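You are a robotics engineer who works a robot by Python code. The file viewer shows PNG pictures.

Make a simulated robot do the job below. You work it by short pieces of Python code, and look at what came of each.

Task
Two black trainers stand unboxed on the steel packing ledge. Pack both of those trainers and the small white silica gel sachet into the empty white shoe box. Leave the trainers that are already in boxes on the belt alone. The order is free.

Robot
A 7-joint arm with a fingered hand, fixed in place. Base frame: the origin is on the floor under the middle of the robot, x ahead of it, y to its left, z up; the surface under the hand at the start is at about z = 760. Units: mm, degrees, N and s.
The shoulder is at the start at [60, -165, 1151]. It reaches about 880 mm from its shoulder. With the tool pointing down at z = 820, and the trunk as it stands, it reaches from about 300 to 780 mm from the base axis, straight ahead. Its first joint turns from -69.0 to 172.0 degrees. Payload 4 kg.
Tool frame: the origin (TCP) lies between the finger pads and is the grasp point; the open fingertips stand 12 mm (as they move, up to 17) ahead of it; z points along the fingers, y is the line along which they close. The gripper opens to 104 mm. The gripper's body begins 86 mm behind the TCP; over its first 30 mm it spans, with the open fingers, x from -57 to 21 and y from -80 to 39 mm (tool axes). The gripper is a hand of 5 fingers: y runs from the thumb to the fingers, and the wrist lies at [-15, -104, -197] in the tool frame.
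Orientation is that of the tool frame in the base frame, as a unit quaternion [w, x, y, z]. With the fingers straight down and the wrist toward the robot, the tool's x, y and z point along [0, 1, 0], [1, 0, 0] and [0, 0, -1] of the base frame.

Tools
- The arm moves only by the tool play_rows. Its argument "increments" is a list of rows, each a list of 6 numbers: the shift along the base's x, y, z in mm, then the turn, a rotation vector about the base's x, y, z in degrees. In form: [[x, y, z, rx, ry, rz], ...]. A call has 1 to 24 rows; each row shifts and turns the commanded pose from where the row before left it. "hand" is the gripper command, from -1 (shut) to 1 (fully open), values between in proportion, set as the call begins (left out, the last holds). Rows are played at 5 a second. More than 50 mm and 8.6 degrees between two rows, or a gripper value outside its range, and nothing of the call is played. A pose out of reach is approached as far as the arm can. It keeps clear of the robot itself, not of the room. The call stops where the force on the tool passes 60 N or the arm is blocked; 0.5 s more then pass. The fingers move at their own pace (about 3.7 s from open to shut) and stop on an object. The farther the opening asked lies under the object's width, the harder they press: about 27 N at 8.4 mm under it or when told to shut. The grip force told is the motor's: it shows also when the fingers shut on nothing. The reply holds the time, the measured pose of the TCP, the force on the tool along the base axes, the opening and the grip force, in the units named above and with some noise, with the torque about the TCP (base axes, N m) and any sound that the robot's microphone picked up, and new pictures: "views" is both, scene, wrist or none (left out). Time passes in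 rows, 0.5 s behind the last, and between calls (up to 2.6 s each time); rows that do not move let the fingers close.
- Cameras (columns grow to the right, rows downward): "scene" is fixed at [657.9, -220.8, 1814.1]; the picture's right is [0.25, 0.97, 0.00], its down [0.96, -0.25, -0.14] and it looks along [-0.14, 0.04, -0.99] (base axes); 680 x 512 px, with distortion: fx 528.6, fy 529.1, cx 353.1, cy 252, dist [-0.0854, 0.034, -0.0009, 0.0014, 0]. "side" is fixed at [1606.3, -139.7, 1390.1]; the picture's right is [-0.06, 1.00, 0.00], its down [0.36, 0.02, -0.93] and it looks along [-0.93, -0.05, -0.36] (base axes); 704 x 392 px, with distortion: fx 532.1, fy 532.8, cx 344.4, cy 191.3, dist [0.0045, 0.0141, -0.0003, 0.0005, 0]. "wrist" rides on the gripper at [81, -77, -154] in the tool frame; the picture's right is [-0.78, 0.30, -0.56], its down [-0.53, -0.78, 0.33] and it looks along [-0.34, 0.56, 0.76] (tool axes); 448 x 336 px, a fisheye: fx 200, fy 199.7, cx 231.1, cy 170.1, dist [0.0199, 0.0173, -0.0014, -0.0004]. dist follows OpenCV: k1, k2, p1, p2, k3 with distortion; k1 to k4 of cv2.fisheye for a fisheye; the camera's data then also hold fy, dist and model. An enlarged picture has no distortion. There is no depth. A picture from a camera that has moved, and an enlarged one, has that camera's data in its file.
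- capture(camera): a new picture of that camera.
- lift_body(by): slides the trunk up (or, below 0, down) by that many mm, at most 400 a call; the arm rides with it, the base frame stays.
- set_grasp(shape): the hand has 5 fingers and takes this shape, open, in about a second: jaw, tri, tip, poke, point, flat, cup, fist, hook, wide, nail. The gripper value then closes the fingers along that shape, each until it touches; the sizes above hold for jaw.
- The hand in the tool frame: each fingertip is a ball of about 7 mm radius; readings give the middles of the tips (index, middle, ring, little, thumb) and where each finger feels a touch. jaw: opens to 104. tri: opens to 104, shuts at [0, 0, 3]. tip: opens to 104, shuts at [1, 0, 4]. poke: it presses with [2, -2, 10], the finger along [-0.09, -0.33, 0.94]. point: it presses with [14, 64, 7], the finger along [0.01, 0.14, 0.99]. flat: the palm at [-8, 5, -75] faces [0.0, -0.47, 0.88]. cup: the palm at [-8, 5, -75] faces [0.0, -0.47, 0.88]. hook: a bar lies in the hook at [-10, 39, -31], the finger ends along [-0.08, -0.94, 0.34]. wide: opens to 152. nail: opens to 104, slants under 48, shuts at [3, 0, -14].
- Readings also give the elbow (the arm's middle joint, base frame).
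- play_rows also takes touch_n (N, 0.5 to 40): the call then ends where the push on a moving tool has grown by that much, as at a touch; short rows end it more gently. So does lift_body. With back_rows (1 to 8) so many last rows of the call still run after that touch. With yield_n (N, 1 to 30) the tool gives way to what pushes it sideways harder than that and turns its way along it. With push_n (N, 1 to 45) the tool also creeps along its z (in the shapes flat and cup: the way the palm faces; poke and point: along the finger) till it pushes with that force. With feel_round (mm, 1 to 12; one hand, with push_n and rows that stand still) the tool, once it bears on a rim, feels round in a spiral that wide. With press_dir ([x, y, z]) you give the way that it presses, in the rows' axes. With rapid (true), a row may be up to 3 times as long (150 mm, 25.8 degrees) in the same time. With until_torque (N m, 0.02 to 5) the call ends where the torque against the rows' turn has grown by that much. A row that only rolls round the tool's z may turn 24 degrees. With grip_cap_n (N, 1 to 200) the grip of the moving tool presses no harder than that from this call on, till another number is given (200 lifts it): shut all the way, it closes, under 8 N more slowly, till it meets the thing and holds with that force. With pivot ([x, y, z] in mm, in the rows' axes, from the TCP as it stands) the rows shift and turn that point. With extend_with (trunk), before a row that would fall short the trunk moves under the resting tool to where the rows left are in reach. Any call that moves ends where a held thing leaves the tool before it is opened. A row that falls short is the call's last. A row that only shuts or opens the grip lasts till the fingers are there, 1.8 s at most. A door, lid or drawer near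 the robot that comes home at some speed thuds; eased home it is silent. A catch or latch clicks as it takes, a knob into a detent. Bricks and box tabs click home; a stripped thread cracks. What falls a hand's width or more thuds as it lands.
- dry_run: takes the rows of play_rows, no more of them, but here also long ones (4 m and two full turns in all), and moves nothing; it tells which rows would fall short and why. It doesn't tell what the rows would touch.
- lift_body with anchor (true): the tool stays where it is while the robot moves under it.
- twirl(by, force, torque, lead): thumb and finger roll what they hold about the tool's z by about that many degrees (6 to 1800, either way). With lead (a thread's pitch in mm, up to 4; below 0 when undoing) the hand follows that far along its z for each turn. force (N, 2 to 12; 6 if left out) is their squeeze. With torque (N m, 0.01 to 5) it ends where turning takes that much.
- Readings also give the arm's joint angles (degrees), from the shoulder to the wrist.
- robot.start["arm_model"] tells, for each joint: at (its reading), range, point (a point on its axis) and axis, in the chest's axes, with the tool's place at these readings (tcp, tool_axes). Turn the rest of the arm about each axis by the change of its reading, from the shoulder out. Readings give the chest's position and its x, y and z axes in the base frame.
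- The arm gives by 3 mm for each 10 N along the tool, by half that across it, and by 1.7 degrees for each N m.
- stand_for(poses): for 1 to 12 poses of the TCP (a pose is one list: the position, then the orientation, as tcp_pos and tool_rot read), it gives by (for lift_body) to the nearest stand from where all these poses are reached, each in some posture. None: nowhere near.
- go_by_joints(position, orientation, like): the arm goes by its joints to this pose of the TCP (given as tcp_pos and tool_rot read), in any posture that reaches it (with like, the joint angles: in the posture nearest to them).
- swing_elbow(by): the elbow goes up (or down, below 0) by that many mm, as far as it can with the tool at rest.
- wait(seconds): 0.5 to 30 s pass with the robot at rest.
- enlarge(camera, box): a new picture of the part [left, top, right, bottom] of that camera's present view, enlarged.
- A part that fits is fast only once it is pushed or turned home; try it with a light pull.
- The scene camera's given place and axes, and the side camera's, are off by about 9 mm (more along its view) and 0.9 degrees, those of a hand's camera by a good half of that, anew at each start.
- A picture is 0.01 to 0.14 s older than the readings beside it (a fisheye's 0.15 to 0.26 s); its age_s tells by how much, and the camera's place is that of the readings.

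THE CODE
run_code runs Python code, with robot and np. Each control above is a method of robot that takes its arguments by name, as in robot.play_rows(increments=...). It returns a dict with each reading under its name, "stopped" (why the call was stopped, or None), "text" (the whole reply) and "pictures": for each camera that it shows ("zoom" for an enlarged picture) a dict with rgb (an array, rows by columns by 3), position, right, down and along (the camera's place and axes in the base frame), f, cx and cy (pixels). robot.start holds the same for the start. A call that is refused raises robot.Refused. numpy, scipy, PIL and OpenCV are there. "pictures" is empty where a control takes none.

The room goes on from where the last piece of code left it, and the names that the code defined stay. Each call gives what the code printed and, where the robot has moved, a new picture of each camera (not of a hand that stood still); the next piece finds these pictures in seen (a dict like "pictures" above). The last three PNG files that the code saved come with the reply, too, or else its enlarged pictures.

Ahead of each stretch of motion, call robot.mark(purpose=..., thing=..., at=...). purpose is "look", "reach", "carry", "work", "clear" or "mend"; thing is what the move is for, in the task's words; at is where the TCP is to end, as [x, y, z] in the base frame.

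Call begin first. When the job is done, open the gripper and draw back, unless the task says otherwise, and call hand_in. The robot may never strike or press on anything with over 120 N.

Request:
begin()

```text
The code runs in /workdir/runs/start0.
time_s: 0.0
tcp_pos: [511.1, -80.7, 1068.7]
tool_rot: [-0.002, 0.707, 0.707, 0.0]
force: [-0.9, 0.4, -0.3]
ft_torque: [0.01, -0.01, -0.02]
grip_width: 103.8
grasp_force: 0.1
shape: jaw
fingertips: [[6.1, 57.5, 3.3], [-11.0, 58.8, 4.1], [-27.9, 59.5, 0.7], [-42.7, 57.0, -19.7], [-0.6, -58.3, 2.5]]
joint angles: [97.7, 44.7, -77.1, 119.2, -112.0, 92.7, -108.4]
elbow: [312.2, -389.4, 1193.0]
trunk travel left (down, up): [-646.0, 264.0]
chest position: [3.2, -2.0, 1151.5]
chest axes: [[1.0, -0.0002, -0.0025], [0.0002, 1.0, 0.0024], [0.0025, -0.0024, 1.0]]
at 0 s; pictures: scene, wrist, side
```

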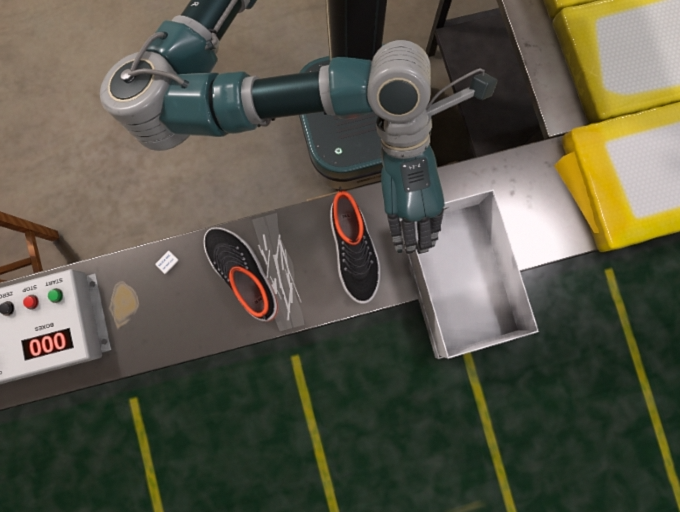

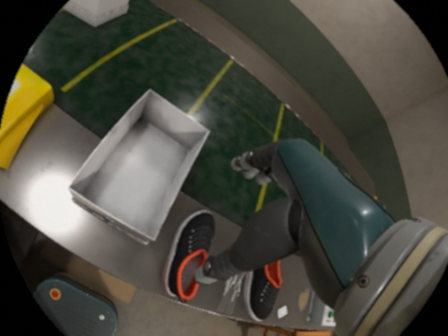

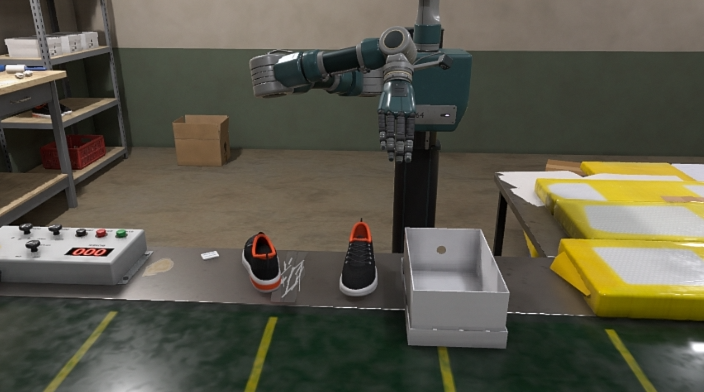

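```python
print(robot.start.keys())
for k,v in robot.start.items():
    if k not in ('pictures',): print(k, v)
from PIL import Image
def save(p,name): Image.fromarray(p['rgb']).save(name)
z1=robot.enlarge(camera='scene',box=[140,170,400,350])['pictures']['zoom']
z2=robot.enlarge(camera='scene',box=[360,170,580,380])['pictures']['zoom']
z3=robot.enlarge(camera='side',box=[180,200,400,320])['pictures']['zoom']
for z in (z1,z2,z3): print({k:(v if k!='rgb' else v.shape) for k,v in z.items()})
save(z1,'a.png');save(z2,'b.png');save(z3,'c.png')
```

```text
dict_keys(['stopped', 'text', 'time_s', 'tcp_pos', 'tool_rot', 'force', 'ft_torque', 'grip_width', 'grasp_force', 'shape', 'fingertips', 'joint angles', 'elbow', 'trunk travel left (down, up)', 'chest position', 'chest axes', 'pictures', 'arm_model'])
stopped None
text time_s: 0.0
tcp_pos: [511.1, -80.7, 1068.7]
tool_rot: [-0.002, 0.707, 0.707, 0.0]
force: [-0.9, 0.4, -0.3]
ft_torque: [0.01, -0.01, -0.02]
grip_width: 103.8
grasp_force: 0.1
shape: jaw
fingertips: [[6.1, 57.5, 3.3], [-11.0, 58.8, 4.1], [-27.9, 59.5, 0.7], [-42.7, 57.0, -19.7], [-0.6, -58.3, 2.5]]
joint angles: [97.7, 44.7, -77.1, 119.2, -112.0, 92.7, -108.4]
elbow: [312.2, -389.4, 1193.0]
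trunk travel left (down, up): [-646.0, 264.0]
chest position: [3.2, -2.0, 1151.5]
chest axes: [[1.0, -0.0002, -0.0025], [0.0002, 1.0, 0.0024], [0.0025, -0.0024, 1.0]]
time_s 0.0
tcp_pos [511.1, -80.7, 1068.7]
tool_rot [-0.002, 0.707, 0.707, 0.0]
force [-0.9, 0.4, -0.3]
ft_torque [0.01, -0.01, -0.02]
grip_width 103.8
grasp_force 0.1
shape jaw
fingertips [[6.1, 57.5, 3.3], [-11.0, 58.8, 4.1], [-27.9, 59.5, 0.7], [-42.7, 57.0, -19.7], [-0.6, -58.3, 2.5]]
joint angles [97.7, 44.7, -77.1, 119.2, -112.0, 92.7, -108.4]
elbow [312.2, -389.4, 1193.0]
trunk travel left (down, up) [-646.0, 264.0]
chest position [3.2, -2.0, 1151.5]
chest axes [[1.0, -0.0002, -0.0025], [0.0002, 1.0, 0.0024], [0.0025, -0.0024, 1.0]]
arm_model {'at': [97.71, 44.66, -77.11, 119.16, -111.99, 92.73, -108.4], 'range': [[-66.0, 170.0], [-23.0, 147.0], [-147.0, 147.0], [2.0, 144.0], [-164.0, 164.0], [-115.0, 115.0], [-172.0, 172.0]], 'point': [[57.1, -92.2, 0.3], [57.1, -162.2, 0.4], [129.0, -233.9, 10.5], [309.6, -387.2, 40.3], [351.1, -295.6, 68.2], [399.6, -89.2, 117.2], [432.8, -89.4, 73.4]], 'axis': [[0.0, -1.0, 0.0024], [0.1367, -0.0024, -0.9906], [0.7046, -0.7027, 0.0989], [-0.2886, -0.1564, 0.9446], [0.2228, 0.9485, 0.2251], [-0.7554, 0.3139, -0.5752], [0.6049, -0.0034, -0.7963]], 'slides': [False, False, False, False, False, False, False], 'tcp': [504.8, -75.0, -79.7], 'tool_axes': [[0.0006, 1.0, -0.0038], [1.0, -0.0006, 0.0039], [0.0039, -0.0038, -1.0]]}
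{'position': array([ 657.9, -220.8, 1814.1]), 'right': array([0.2516, 0.9678, 0.    ]), 'down': array([ 0.9584, -0.2491, -0.1395]), 'along': array([-0.135 ,  0.0351, -0.9902]), 'f': 1361.0, 'cx': 558.7, 'cy': 235.2, 'age_s': 0.049, 'rgb': (513, 680, 3)}
{'position': array([ 657.9, -220.8, 1814.1]), 'right': array([0.2516, 0.9678, 0.    ]), 'down': array([ 0.9584, -0.2491, -0.1395]), 'along': array([-0.135 ,  0.0351, -0.9902]), 'f': 1270.5, 'cx': 54.0, 'cy': 199.6, 'age_s': 0.049, 'rgb': (513, 680, 3)}
{'position': array([1606.3, -139.7, 1390.1]), 'right': array([-0.0579,  0.9983,  0.    ]), 'down': array([ 0.3577,  0.0207, -0.9336]), 'along': array([-0.932 , -0.0541, -0.3583]), 'f': 1703.4, 'cx': 526.1, 'cy': -24.5, 'age_s': 0.024, 'rgb': (390, 704, 3)}
at 0 s; pictures: a.png, b.png, c.png
```

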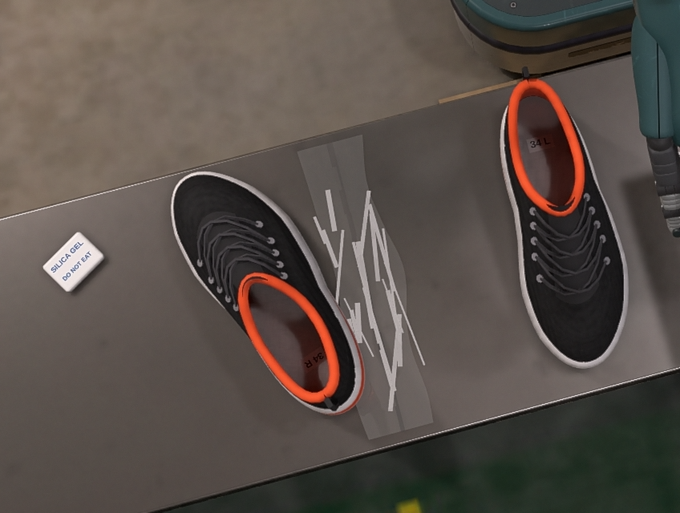

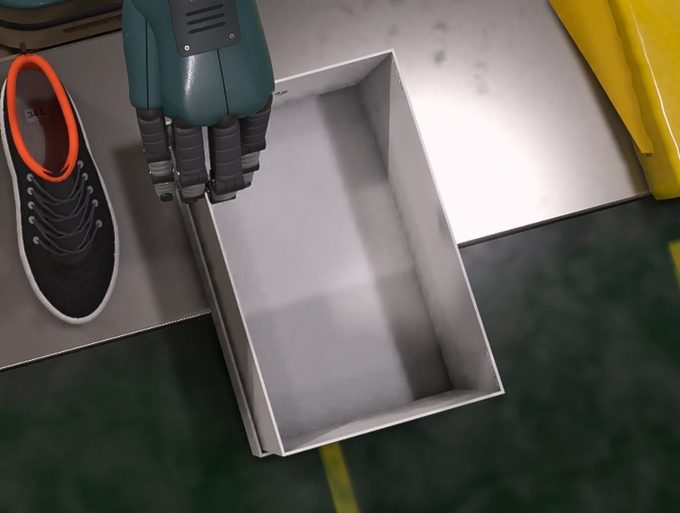

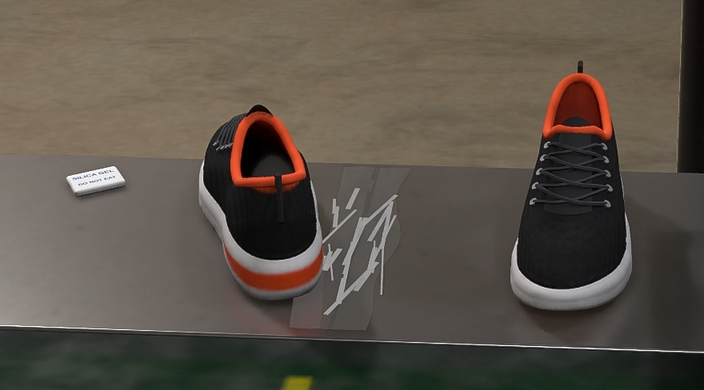

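```python
import cv2
def ray(p,u,v):
    if 'dist' in p and p.get('dist') is not None:
        K=np.array([[p['f'],0,p['cx']],[0,p.get('fy',p['f']),p['cy']],[0,0,1.]])
        pt=np.array([[[u,v]]],float)
        if 'fish' in str(p.get('model','')):
            x,y=cv2.fisheye.undistortPoints(pt,K,np.array(p['dist'],float))[0,0]
        else:
            x,y=cv2.undistortPoints(pt,K,np.array(p['dist'],float))[0,0]
    else:
        x=(u-p['cx'])/p['f'];y=(v-p['cy'])/p['f']
    d=x*np.array(p['right'])+y*np.array(p['down'])+np.array(p['along'])
    return np.array(p['position'],float),d/np.linalg.norm(d)
def onz(p,u,v,z):
    o,d=ray(p,u,v);return o+d*(z-o[2])/d[2]
def tri(*obs):
    A=np.zeros((3,3));b=np.zeros(3);rs=[]
    for p,u,v in obs:
        o,d=ray(p,u,v);M=np.eye(3)-np.outer(d,d);A+=M;b+=M@o;rs.append((o,M))
    x=np.linalg.solve(A,b)
    return x.round(1),[round(float(np.linalg.norm(M@(x-o))),1) for o,M in rs]
def proj(p,X):
    X=np.atleast_2d(np.array(X,float))-np.array(p['position'])
    C=np.stack([X@np.array(p['right']),X@np.array(p['down']),X@np.array(p['along'])],1)
    if p.get('dist') is not None:
        K=np.array([[p['f'],0,p['cx']],[0,p.get('fy',p['f']),p['cy']],[0,0,1.]])
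        if 'fish' in str(p.get('model','')):
            return cv2.fisheye.projectPoints(C[None],np.zeros(3),np.zeros(3),K,np.array(p['dist'],float))[0][0]
        return cv2.projectPoints(C,np.zeros(3),np.zeros(3),K,np.array(p['dist'],float))[0][:,0]
    return np.stack([C[:,0]/C[:,2]*p['f']+p['cx'],C[:,1]/C[:,2]*p['f']+p['cy']],1)
P0=robot.start['pictures']
for k in P0: print(k,{a:(b if a!='rgb' else b.shape) for a,b in P0[k].items()})
z4=robot.enlarge(camera='side',box=[360,210,560,360])['pictures']['zoom']
z5=robot.enlarge(camera='side',box=[330,60,470,175])['pictures']['zoom']
z6=robot.enlarge(camera='scene',box=[360,180,480,270])['pictures']['zoom']
save(z4,'a.png');save(z5,'b.png');save(z6,'c.png')
```

```text
scene {'position': array([ 657.9, -220.8, 1814.1]), 'right': array([0.2516, 0.9678, 0.    ]), 'down': array([ 0.9584, -0.2491, -0.1395]), 'along': array([-0.135 ,  0.0351, -0.9902]), 'f': 528.6, 'cx': 353.1, 'cy': 252.0, 'fy': 529.1, 'dist': array([-0.0854,  0.034 , -0.0009,  0.0014,  0.    ]), 'model': 'radial', 'age_s': 0.049, 'rgb': (512, 680, 3)}
wrist {'position': array([4.3410e+02, 6.0000e-01, 1.2234e+03]), 'right': array([ 0.2949, -0.7775,  0.5556]), 'down': array([-0.7781, -0.5328, -0.3326]), 'along': array([ 0.5546, -0.3342, -0.762 ]), 'f': 200.0, 'cx': 231.1, 'cy': 170.1, 'fy': 199.7, 'dist': array([ 0.0199,  0.0173, -0.0014, -0.0004]), 'model': 'fisheye', 'age_s': 0.258, 'rgb': (336, 448, 3)}
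side {'position': array([1606.3, -139.7, 1390.1]), 'right': array([-0.0579,  0.9983,  0.    ]), 'down': array([ 0.3577,  0.0207, -0.9336]), 'along': array([-0.932 , -0.0541, -0.3583]), 'f': 532.1, 'cx': 344.4, 'cy': 191.3, 'fy': 532.8, 'dist': array([ 0.0045,  0.0141, -0.0003,  0.0005,  0.    ]), 'model': 'radial', 'age_s': 0.024, 'rgb': (392, 704, 3)}
at 0 s; pictures: a.png, b.png, c.png
```

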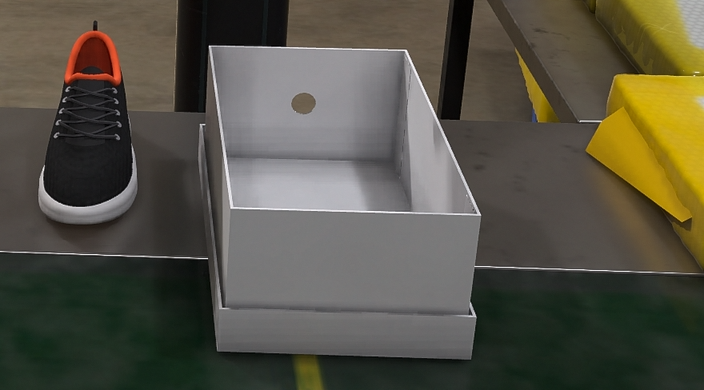

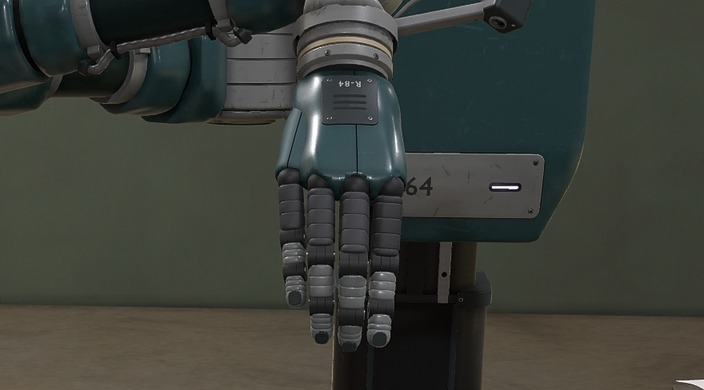

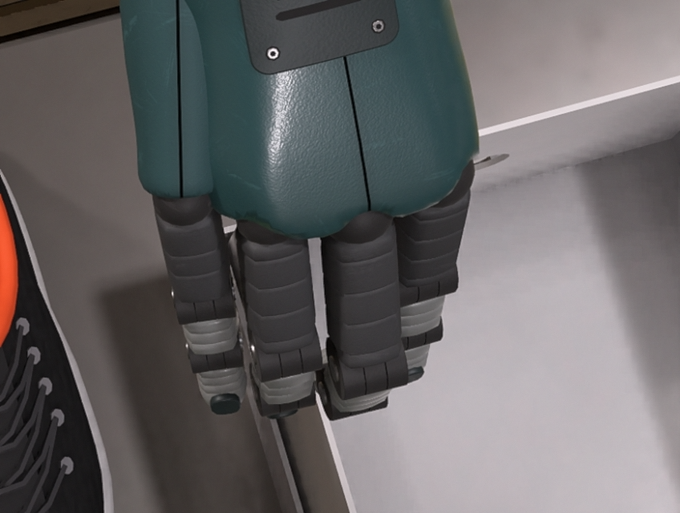

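```python
W=P0['wrist']
print('box near-left(y+) top',tri((z2,393,50),(z4,406,50)), tri((z2,393,50),(z4,406,50),(W,71,187)))
print('box far y+ top',tri((z2,504,392),(z4,480,214)),tri((z2,504,392),(z4,480,214),(W,150,90)))
print('box far y- top',tri((z2,282,455),(z4,231,208)),tri((z2,282,455),(z4,231,208),(W,209,131)))
print('box near y- top',tri((z4,209,46),(W,155,239)))
print('lid far y- top',tri((z2,257,457),(z4,217,308)))
print('box floor near y+',tri((z2,360,86),(z4,396,160)))
print('sachet',tri((z1,73,261),(z3,95,178)),tri((z1,73,261),(z3,95,178),(W,282,312)))
print('L tab',tri((z1,526,69),(z3,580,62)))
print('L collar front',tri((z1,560,212),(z3,578,131)))
print('L eyelet',tri((z1,540,278),(z3,533,201)),tri((z1,607,261),(z3,607,204)))
print('R collar front',tri((z1,252,277),(z3,257,115)))
print('R collar back',tri((z1,324,398),(z3,277,181)))
print('little tip',tri((z6,226,404),(z5,295,297)))
print('ring tip',tri((z6,280,412),(z5,321,337)))
from scipy.spatial.transform import Rotation as Ro
def Rq(q): return Ro.from_quat([q[1],q[2],q[3],q[0]])
s=robot.start
print(np.array(s['tcp_pos'])+Rq(s['tool_rot']).apply(np.array(s['fingertips'])))
zw=robot.enlarge(camera='wrist',box=[50,70,250,260])['pictures']['zoom']
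zw2=robot.enlarge(camera='wrist',box=[150,190,330,336])['pictures']['zoom']
save(zw,'a.png');save(zw2,'b.png')
```

```text
box near-left(y+) top (array([482.8, 100.1, 870.1]), [7.8, 7.8]) (array([481.2, 101.2, 869. ]), [8.5, 7.2, 1.7])
box far y+ top (array([751.4, 104.2, 869.6]), [6.9, 6.9]) (array([750.6, 104.7, 868.6]), [7.1, 6.8, 0.8])
box far y- top (array([753.2, -67.9, 870.5]), [5.7, 5.7]) (array([752.1, -67. , 868.6]), [6.5, 5.2, 1.9])
box near y- top (array([478.4, -65.5, 869.7]), [1.1, 1.1])
lid far y- top (array([757.8, -74.8, 789.8]), [5.9, 5.9])
box floor near y+ (array([485.7, 100.1, 762. ]), [8.0, 8.0])
sachet (array([ 438.9, -549.7,  764.5]), [3.9, 3.9]) (array([ 427.7, -553.3,  755.4]), [10.4, 3.8, 8.0])
L tab (array([ 403.7, -173.6,  856.8]), [5.7, 5.7])
L collar front (array([ 510. , -173.9,  850. ]), [7.6, 7.6])
L eyelet (array([ 548.6, -201.5,  813.8]), [5.2, 5.2]) (array([ 548.8, -149.9,  813. ]), [5.6, 5.6])
R collar front (array([ 500.6, -402.4,  852.4]), [2.7, 2.7])
R collar back (array([ 596.3, -371. ,  850.2]), [4.5, 4.5])
little tip (array([ 573.9, -126.5, 1088.4]), [5.1, 5.1])
ring tip (array([ 576.7, -110.7, 1064.7]), [5.3, 5.3])
[[ 568.59045916  -74.59045916 1065.25462388]
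 [ 569.88812246  -91.68812246 1064.40257957]
 [ 570.59767011 -108.59767011 1067.75276472]
 [ 568.15532929 -123.45532929 1088.11780671]
 [ 452.79315876  -81.29315876 1066.36324425]]
at 0 s; pictures: a.png, b.png
```

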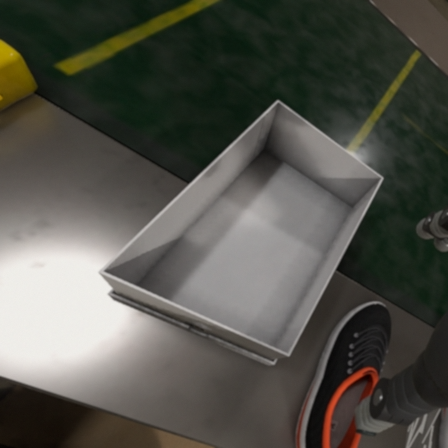

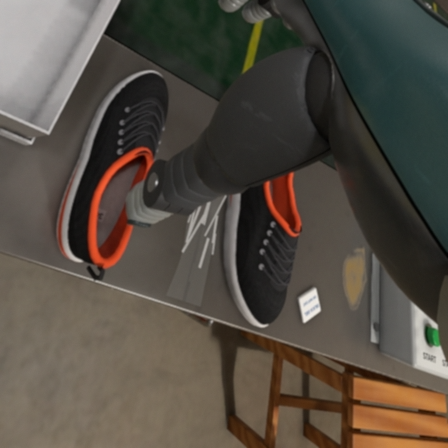

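```python
def enl(c,b): return robot.enlarge(camera=c,box=b)['pictures']['zoom']
z7=enl('scene',[10,235,190,370]); z8=enl('side',[60,210,230,305]); z9=enl('scene',[80,20,440,200])
save(z7,'a.png');save(z8,'b.png');save(z9,'c.png')
```

```text
at 0 s; pictures: a.png, b.png, c.png
```

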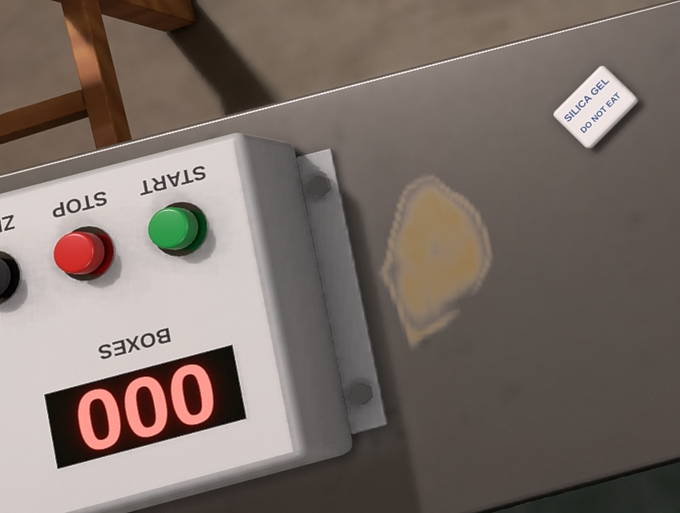

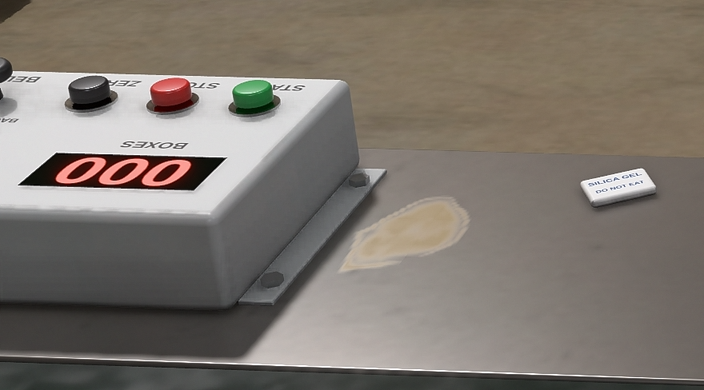

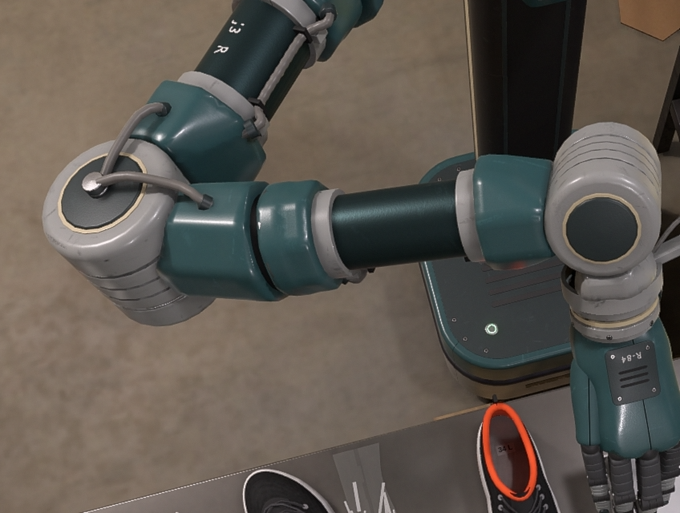

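```python
z10=enl('scene',[290,180,420,310]); z11=enl('scene',[180,215,300,330]); z12=enl('side',[230,10,470,170])
save(z10,'a.png');save(z11,'b.png');save(z12,'c.png')
```

```text
at 0 s; pictures: a.png, b.png, c.png
```

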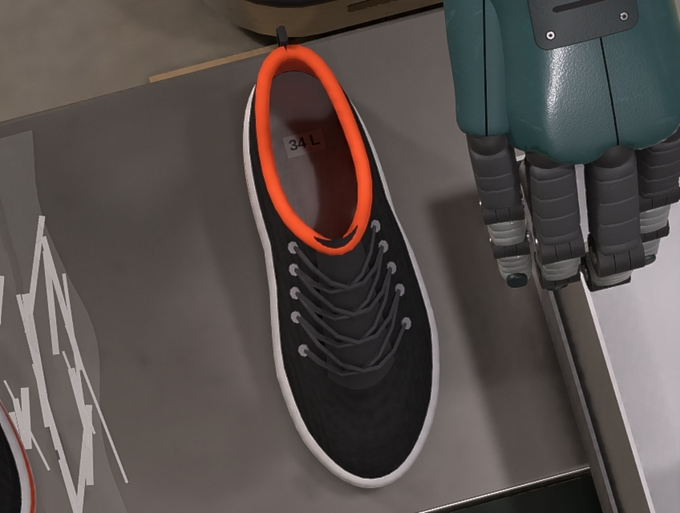

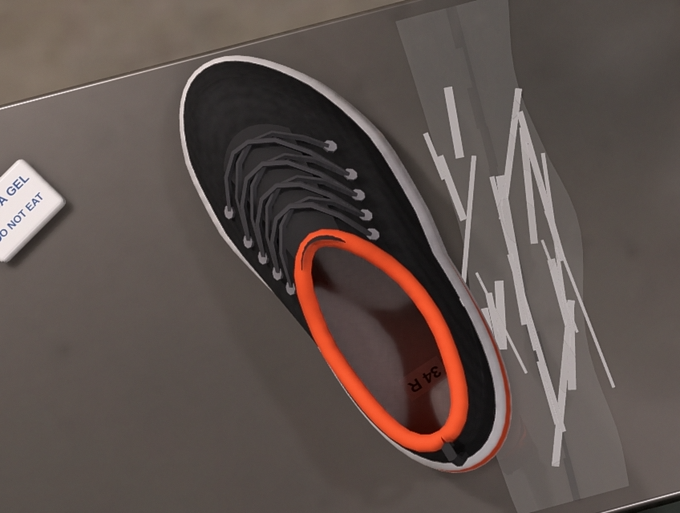

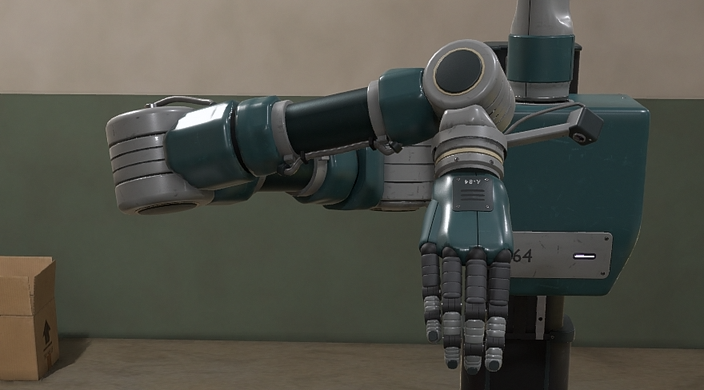

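```python
z13=enl('side',[310,213,410,303]); z14=enl('side',[190,222,320,302]); z15=enl('scene',[110,220,223,305])
save(z13,'a.png');save(z14,'b.png');save(z15,'c.png')
```

```text
at 0 s; pictures: a.png, b.png, c.png
```

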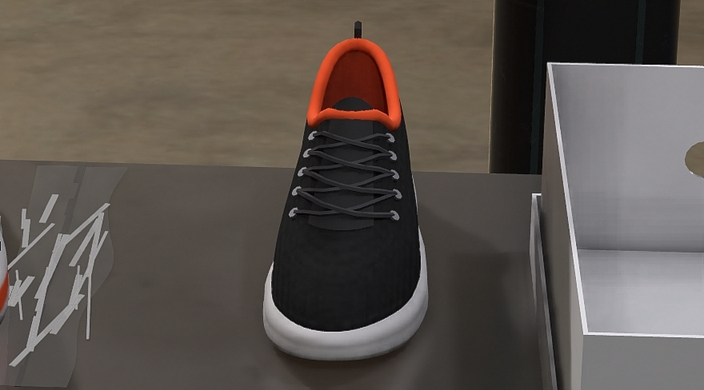

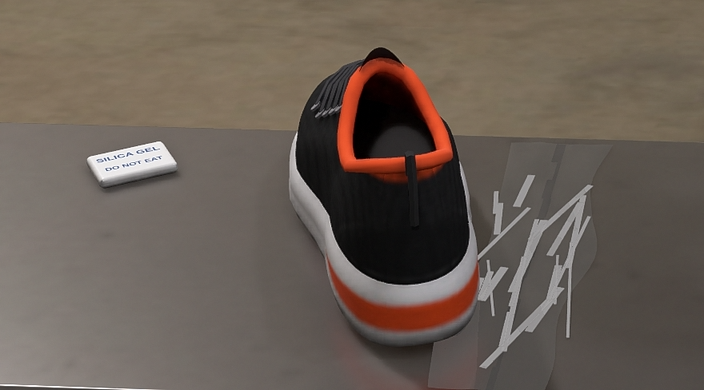

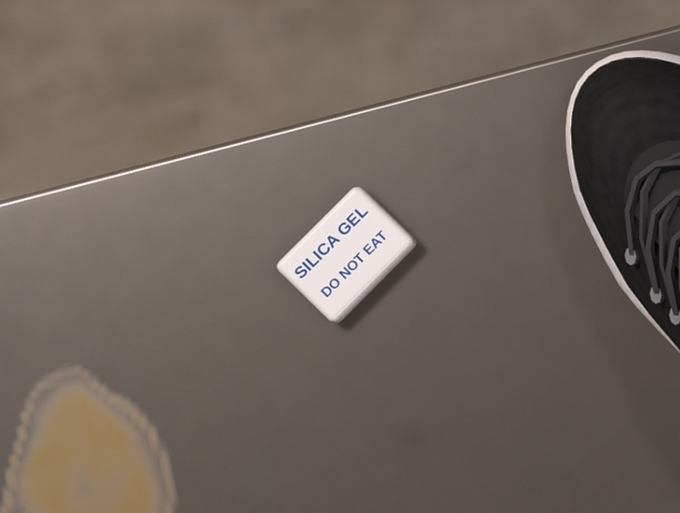

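```python
from scipy.optimize import least_squares
def camname(p):
    pos=np.array(p['position'])
    if pos[2]>1800: return 0
    if pos[0]>1500: return 1
    return 2
def corr(p,x):
    i=camname(p); d=x[6*i:6*i+6]
    M=np.stack([p['right'],p['down'],p['along']],1)
    M2=M@Ro.from_rotvec(np.radians(d[3:])).as_matrix()
    q=dict(p);q['position']=np.array(p['position'])+M@d[:3];q['right'],q['down'],q['along']=M2.T
    return q
F={
'b_ny+':[(z2,393,50),(z4,406,50),(zw,100,273)],
'b_fy+':[(z2,504,392),(z4,480,214),(zw,278,100)],
'b_fy-':[(z2,282,455),(z4,231,208),(zw,383,179)],
'b_ny-':[(z6,225,228),(z13,547,63),(zw,288,355)],
'lid':[(z2,257,457),(z4,217,308)],
'sachet':[(z15,346,253),(z14,131,159),(zw2,309,305)],
'green':[(z7,171,228),(z8,252,88),(zw2,436,334)],
'red':[(z7,76,253),(z8,170,86)],
'bolt1':[(z7,318,185),(z8,359,178)],
'bolt2':[(z7,359,393),(z8,272,277)],
'fl1':[(z7,331,149),(z8,387,169)],
'fl2':[(z7,386,424),(z8,272,303)],
'd1':[(z7,232,345),(z8,227,157)],
'd2':[(z7,246,418),(z8,195,190)],
'd3':[(z7,58,468),(z8,19,185)],
't1':[(z11,396,21),(z14,509,142),(zw2,166,296)],
't3':[(z11,628,486),(z3,367,330)],
's1':[(z11,518,89),(z14,592,186)],
's2':[(z11,555,466),(z14,483,367)],
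's3':[(z11,613,387),(z14,568,337)],
's4':[(z11,448,87),(z14,531,176)],
'Ltab':[(z10,281,28),(z13,358,22)],
'Le1':[(z10,303,351),(z13,293,213)],
'Le2':[(z10,406,323),(z13,395,216),(zw2,127,110)],
'Le3':[(z10,293,247),(z13,312,136)],
'Le4':[(z10,375,226),(z13,390,138)],
'Rtab':[(z11,449,447),(z14,410,152)],
'Re1':[(z11,228,213),(z14,314,107),(zw2,261,267)],
'scr1':[(z6,273,53),(z5,329,119)],
'scr2':[(z6,378,26),(z5,371,119)],
'cap':[(z9,602,230),(z12,459,71)],
'little':[(z6,226,404),(z5,295,297)],
}
tips0=np.array(s['tcp_pos'])+Rq(s['tool_rot']).apply(np.array(s['fingertips']))
KN=[(z5,379,335,tips0[0],2),(z5,350,340,tips0[1],2),(z5,321,333,tips0[2],2),(z5,295,295,tips0[3],2),(z6,224,396,tips0[3],2),(z6,280,400,tips0[2],2.5),(z6,409,364,tips0[0],2.5),(z12,580,138,np.array(W['position']),6)]
am=s['arm_model'];CA=np.array(s['chest axes']).T;CP=np.array(s['chest position'])
def jl(i): return CP+CA@np.array(am['point'][i]),CA@np.array(am['axis'][i])
def perp(p,u,v,X):
    o,d=ray(p,u,v);e=X-o;return e-d*(e@d)
def solve(F,KN,extra=None):
    names=list(F)
    X0=np.array([tri(*F[n])[0] for n in names])
    def res(v):
        x=v[:18];X=dict(zip(names,v[19:].reshape(-1,3)));zl=v[18];r=[]
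        r+=list(x[:12]/np.tile([5,5,9,.55,.55,.55],2));r+=list(x[12:]/[3,3,4,.35,.35,.35])
        cc={}
        def c(p):
            if id(p) not in cc: cc[id(p)]=corr(p,x)
            return cc[id(p)]
        for n in names:
            for p,u,w in F[n]: r+=list(perp(c(p),u,w,X[n])/(2.0 if camname(p)==2 else 0.8))
        for p,u,w,Y,sg in KN: r+=list(perp(c(p),u,w,Y)/sg)
        for n in ('t1','t3','s1','s2','s3','s4'): r.append((X[n][2]-zl)/0.7)
        r.append((X['fl1'][2]-zl-3)/1.5);r.append((X['fl2'][2]-zl-3)/1.5)
        r.append((zl-760)/3)
        zb=[X[n][2] for n in names[:4]];r+=list((zb-np.mean(zb))/0.7)
        o,a=jl(5);e=X['cap']-o;r+=list((e-a*(e@a))/4)
        o,a=jl(3);o2,d=ray(c(z9),102,193);n_=np.cross(a,d);r.append((o2-o)@n_/np.linalg.norm(n_)/4)
        if extra: r+=list(extra(x,X,zl))
        return np.array(r)
    sol=least_squares(res,np.r_[np.zeros(18),760,X0.ravel()],loss='soft_l1',f_scale=2)
    return sol.x[:18],sol.x[18],dict(zip(names,sol.x[19:].reshape(-1,3))),sol
xc,zl,X,sol=solve(F,KN)
np.set_printoptions(suppress=True,precision=2,linewidth=150)
print(xc.reshape(3,6),zl,sol.cost)
for n in X: print(n,X[n],[round(float(np.linalg.norm(perp(corr(p,xc),u,v,X[n]))),1) for p,u,v in F[n]])
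for p,u,w,Y,sg in KN: print(perp(corr(p,xc),u,w,Y))
```

```text
[[ 0.67 -0.5  -4.04  0.53  0.39  0.54]
 [-3.23 -0.19 20.77  0.13  0.12  0.12]
 [ 4.41 -2.26  2.91  0.2   0.01 -0.47]] 759.7489619743296 145.06346885136662
b_ny+ [478.78 102.16 874.96] [0.5, 0.7, 1.8]
b_fy+ [747.29 103.52 875.39] [0.4, 0.2, 2.1]
b_fy- [748.04 -66.83 875.23] [0.3, 0.5, 2.1]
b_ny- [486.55 -71.52 875.85] [8.9, 3.2, 6.2]
lid [751.71 -73.23 795.11] [0.2, 0.2]
sachet [ 428.87 -543.43  766.4 ] [0.6, 0.4, 3.0]
green [ 449.18 -749.86  834.3 ] [0.8, 0.5, 5.6]
red [ 448.15 -800.2   833.33] [0.1, 0.1]
bolt1 [ 431.63 -702.18  766.59] [0.2, 0.2]
bolt2 [ 551.01 -702.23  767.05] [0.0, 0.0]
fl1 [ 412.66 -692.87  763.05] [0.2, 0.2]
fl2 [ 571.18 -693.47  762.69] [0.4, 0.4]
d1 [ 514.74 -736.25  822.09] [0.1, 0.1]
d2 [ 553.79 -736.04  821.88] [0.3, 0.3]
d3 [ 553.55 -834.91  822.03] [0.1, 0.1]
t1 [ 387.05 -355.81  759.35] [0.3, 1.3, 39.1]
t3 [ 621.53 -304.51  759.89] [0.4, 0.4]
s1 [ 432.9  -308.32  759.65] [0.5, 0.5]
s2 [ 604.26 -334.45  760.03] [0.3, 0.5]
s3 [ 576.84 -300.46  759.9 ] [0.1, 0.3]
s4 [ 423.69 -339.88  759.6 ] [0.3, 0.3]
Ltab [ 395.25 -169.08  858.5 ] [0.2, 0.2]
Le1 [ 542.08 -198.07  816.06] [0.2, 0.2]
Le2 [ 542.24 -146.37  816.2 ] [0.4, 0.3, 3.2]
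Le3 [ 494.89 -190.33  836.4 ] [0.3, 0.3]
Le4 [ 495.28 -149.58  836.49] [0.1, 0.1]
Rtab [ 590.81 -363.93  859.08] [0.5, 0.5]
Re1 [ 463.71 -438.2   814.6 ] [1.1, 0.9, 32.6]
scr1 [ 507.82 -104.88 1180.79] [0.2, 0.2]
scr2 [ 507.98  -80.41 1180.97] [0.2, 0.2]
cap [ 431.34 -104.93 1283.02] [0.2, 0.1]
little [ 569.11 -123.87 1088.27] [0.0, 0.0]
[ 0.12 -0.42 -0.47]
[-0.48 -0.62  1.42]
[-0.21 -0.45  0.62]
[ 0.3   0.37 -1.  ]
[ 1.11  0.38 -0.09]
[ 1.35 -0.93 -0.3 ]
[-0.03 -1.81 -0.35]
[ 0.53 -0.35 -4.23]
at 0 s; pictures: none, as the robot has not moved
```

```python
F['b_ny-']=F['b_ny-'][1:];F['t1']=F['t1'][:2];F['Re1']=F['Re1'][:2]
F['Re2']=[(z11,331,146),(zw2,261,267)]
xc,zl,X,sol=solve(F,KN)
print(xc.reshape(3,6),zl,sol.cost)
for n in X: print(n,X[n],[round(float(np.linalg.norm(perp(corr(p,xc),u,v,X[n]))),1) for p,u,v in F[n]])
for p,u,w,Y,sg in KN: print(perp(corr(p,xc),u,w,Y))
def ortho(p,z,x0,x1,y0,y1,sc,name,step=20):
    xs=np.arange(x0,x1,1/sc);ys=np.arange(y0,y1,1/sc)
    G=np.stack(np.meshgrid(xs,ys,indexing='ij'),-1).reshape(-1,2)
    uv=proj(corr(p,xc),np.c_[G,np.full(len(G),z)]).reshape(len(xs),len(ys),2).astype(np.float32)
    im=cv2.remap(p['rgb'],uv[...,0],uv[...,1],cv2.INTER_CUBIC)
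    ov=im.copy()
    for x in range(int(np.ceil(x0/step)*step),x1,step):
        cv2.line(ov,(0,int((x-x0)*sc)),(im.shape[1],int((x-x0)*sc)),(0,255,255),1)
    for y in range(int(np.ceil(y0/step)*step),y1,step):
        cv2.line(ov,(int((y-y0)*sc),0),(int((y-y0)*sc),im.shape[0]),(0,255,255),1)
    im=cv2.addWeighted(im,.75,ov,.25,0)
    for x in range(int(np.ceil(x0/step)*step),x1,step): cv2.putText(im,str(x),(0,int((x-x0)*sc)-2),0,.4,(255,255,0),1)
    for y in range(int(np.ceil(y0/step)*step),y1,step): cv2.putText(im,str(y),(int((y-y0)*sc)+1,10),0,.4,(255,255,0),1)
    if name: Image.fromarray(im).save(name)
    return im
a=np.hstack([ortho(z10,785,370,640,-240,-100,3,None),ortho(z10,838,370,640,-240,-100,3,None)]);Image.fromarray(a).save('a.png')
a=np.hstack([ortho(z11,785,370,640,-480,-310,3,None),ortho(z11,838,370,640,-480,-310,3,None)]);Image.fromarray(a).save('b.png')
for uv in [(357,185),(418,242),(335,324),(275,265)]: print(onz(corr(z15,xc),*uv,765))
```

```text
[[ 1.28 -1.39 -8.14  0.41  0.31  0.43]
 [-2.94  1.69 12.46  0.21  0.05  0.1 ]
 [ 0.89 -1.5   2.19  0.27  0.14 -0.32]] 758.915441686905 10.874853863468488
b_ny+ [478.33 103.09 873.45] [0.0, 0.1, 0.5]
b_fy+ [748.37 105.   873.66] [0.1, 0.0, 1.1]
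b_fy- [749.42 -66.47 873.51] [0.2, 0.3, 0.8]
b_ny- [479.44 -68.26 873.58] [0.2, 1.3]
lid [753.5  -73.13 793.47] [0.3, 0.3]
sachet [ 429.34 -546.62  764.74] [0.4, 0.5, 1.7]
green [ 450.07 -754.41  833.08] [0.3, 0.1, 1.2]
red [ 449.85 -804.65  833.04] [0.1, 0.1]
bolt1 [ 433.19 -706.07  766.02] [0.2, 0.2]
bolt2 [ 553.11 -706.07  766.23] [0.0, 0.0]
fl1 [ 414.07 -696.77  762.4 ] [0.3, 0.3]
fl2 [ 573.38 -697.24  761.82] [0.4, 0.3]
d1 [ 516.64 -740.32  821.58] [0.1, 0.1]
d2 [ 555.88 -740.09  821.3 ] [0.2, 0.2]
d3 [ 555.84 -839.52  821.52] [0.1, 0.1]
t1 [ 387.98 -358.4   758.82] [0.7, 0.7]
t3 [ 623.29 -306.01  758.92] [0.4, 0.4]
s1 [ 433.7  -310.13  758.81] [0.6, 0.6]
s2 [ 605.98 -336.15  759.08] [0.2, 0.3]
s3 [ 578.35 -302.01  758.96] [0.0, 0.1]
s4 [ 424.5  -341.88  758.77] [0.2, 0.3]
Ltab [ 395.49 -170.14  858.1 ] [0.0, 0.0]
Le1 [ 543.   -199.08  815.09] [0.1, 0.1]
Le2 [ 542.68 -146.91  814.72] [0.0, 0.1, 0.3]
Le3 [ 495.56 -191.36  835.65] [0.2, 0.2]
Le4 [ 495.86 -150.38  835.7 ] [0.0, 0.0]
Rtab [ 592.24 -365.79  858.34] [0.5, 0.5]
Re1 [ 466.22 -440.54  815.68] [0.0, 0.0]
scr1 [ 507.91 -105.12 1182.03] [0.2, 0.2]
scr2 [ 508.02  -80.51 1182.19] [0.2, 0.2]
cap [ 431.22 -105.27 1285.1 ] [0.2, 0.1]
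little [ 569.58 -124.16 1088.75] [0.0, 0.0]
Re2 [ 449.07 -390.61  816.36] [0.2, 1.1]
[ 0.17 -0.49 -0.64]
[-0.43 -0.56  1.28]
[-0.15 -0.26  0.45]
[ 0.39  0.68 -1.33]
[ 0.72  0.58 -0.01]
[ 0.94 -0.77 -0.22]
[-0.37 -1.81 -0.31]
[ 0.69 -0.78 -5.94]
[ 407.26 -537.49  765.  ]
[ 432.33 -521.26  765.  ]
[ 452.88 -555.01  765.  ]
[ 427.38 -570.78  765.  ]
at 0 s; pictures: a.png, b.png
```

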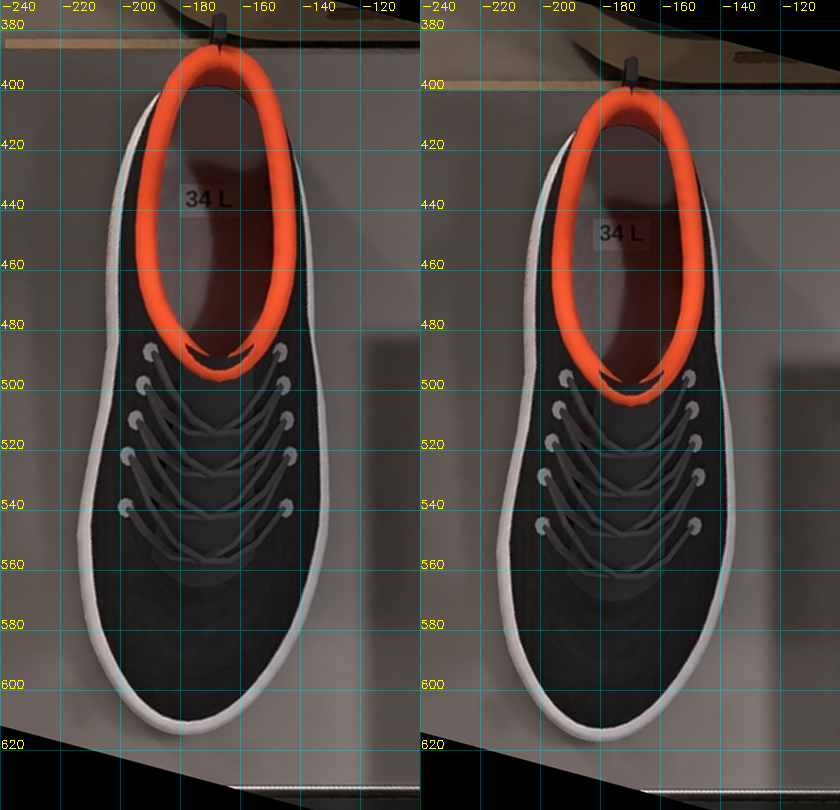

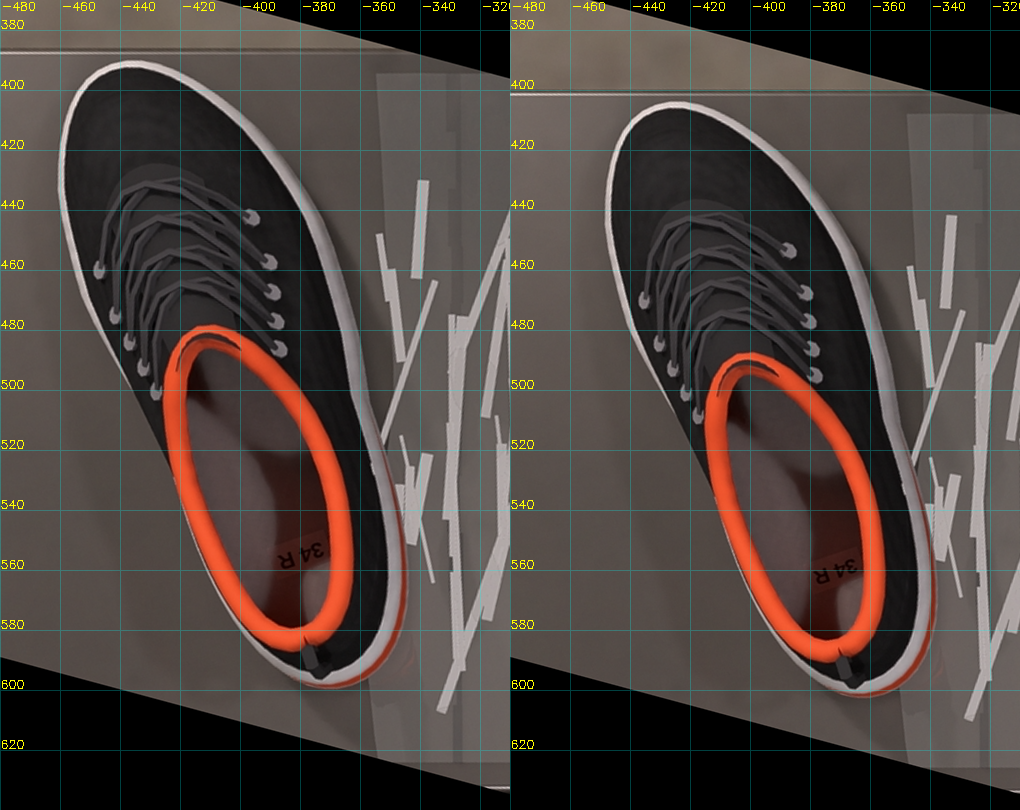

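```python
from scipy.spatial.transform import Slerp
R0=Ro.from_matrix(np.array([[0,1,0],[1,0,0],[0,0,-1.]]).T)
def ori(yaw,rx=0,ry=0): return Ro.from_rotvec(np.radians([rx,ry,0]))*Ro.from_euler('z',yaw,degrees=True)*R0
def q4(R): q=R.as_quat();return [float(q[3]),float(q[0]),float(q[1]),float(q[2])]
last=dict(robot.start)
def pose(): return np.array(last['tcp_pos'],float),Rq(last['tool_rot'])
def bez(P,n=400):
    P=[np.array(p,float) for p in P];t=np.linspace(0,1,n)[:,None]
    from math import comb
    k=len(P)-1
    return sum(comb(k,i)*t**i*(1-t)**(k-i)*P[i] for i in range(k+1))
def plan(ctrl,R1,n,rot=(0,1),start=None):
    p0,Ra=start or pose()
    C=bez([p0]+list(ctrl));L=np.r_[0,np.cumsum(np.linalg.norm(np.diff(C,axis=0),axis=1))]
    t=(np.arange(n)+.5)/n;v=np.minimum(1,np.minimum(t,1-t)/.25);u=np.r_[0,np.cumsum(v)];u/=u[-1]
    pts=np.stack([np.interp(u*L[-1],L,C[:,i]) for i in range(3)],1)
    w=np.clip((u-rot[0])/(rot[1]-rot[0]),0,1)
    rv=np.degrees((R1*Ra.inv()).as_rotvec())
    rows=np.c_[np.diff(pts,axis=0),np.diff(w)[:,None]*rv]
    assert np.linalg.norm(rows[:,:3],axis=1).max()<49.9 and np.linalg.norm(rows[:,3:],axis=1).max()<8.5,(np.linalg.norm(rows[:,:3],axis=1).max(),np.linalg.norm(rows[:,3:],axis=1).max())
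    return rows.round(3).tolist(),pts
def play(rows,**k):
    global last
    last=robot.play_rows(increments=rows,**k);print(last['text']);return last
def hv(w): return -1+2*w/104
rows,pts=plan([[450,-450,1040],[429.6,-546.3,950],[429.6,-546.3,800]],ori(32.3),18,rot=(0,.85))
print(pts)
print(robot.dry_run(increments=rows)['text'])
poses=[[429.6,-546.3,765]+q4(ori(32.3)),[506,5,770]+q4(ori(90,-8,3)),[506,5,920]+q4(ori(90,-8,3)),[455,-148,815]+q4(ori(90)),[500,-100,960]+q4(ori(90)),[585,3,820]+q4(ori(90)),[535,-410,815]+q4(ori(108)),[640,35,820]+q4(ori(90)),[640,35,960]+q4(ori(90))]
print(robot.stand_for(poses=poses)['text'])
```

```text
[[ 511.1   -80.7  1068.7 ]
 [ 510.29  -85.57 1068.32]
 [ 507.87 -100.19 1067.11]
 [ 503.83 -124.54 1064.88]
 [ 498.15 -158.57 1061.29]
 [ 490.82 -202.21 1055.71]
 [ 483.47 -245.66 1048.86]
 [ 476.1  -288.83 1040.4 ]
 [ 468.73 -331.55 1029.94]
 [ 461.41 -373.55 1016.86]
 [ 454.2  -414.33 1000.34]
 [ 447.26 -452.96  979.22]
 [ 440.89 -487.72  952.12]
 [ 435.58 -515.94  918.13]
 [ 431.89 -534.96  878.09]
 [ 430.27 -543.04  844.43]
 [ 429.72 -545.7   819.81]
 [ 429.61 -546.26  804.96]
 [ 429.6  -546.3   800.  ]]
would fall short: row 9, 10, 11, 12, 13, 14, 16 (row 9: joint 7 at its end (1 is at the shoulder); short by 24.0 mm and 2.0 degrees; another posture of the arm reaches the last pose; with extend_with the robot looks for a place from which the rows are in reach)
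fingertips at the last pose, as now bent (base frame): [[473.0, -509.0, 798.0], [483.0, -523.0, 797.0], [492.0, -537.0, 801.0], [499.0, -551.0, 820.0], [378.0, -576.0, 798.0]]
by: -100.0
at 0 s; pictures: scene, wrist, side
```

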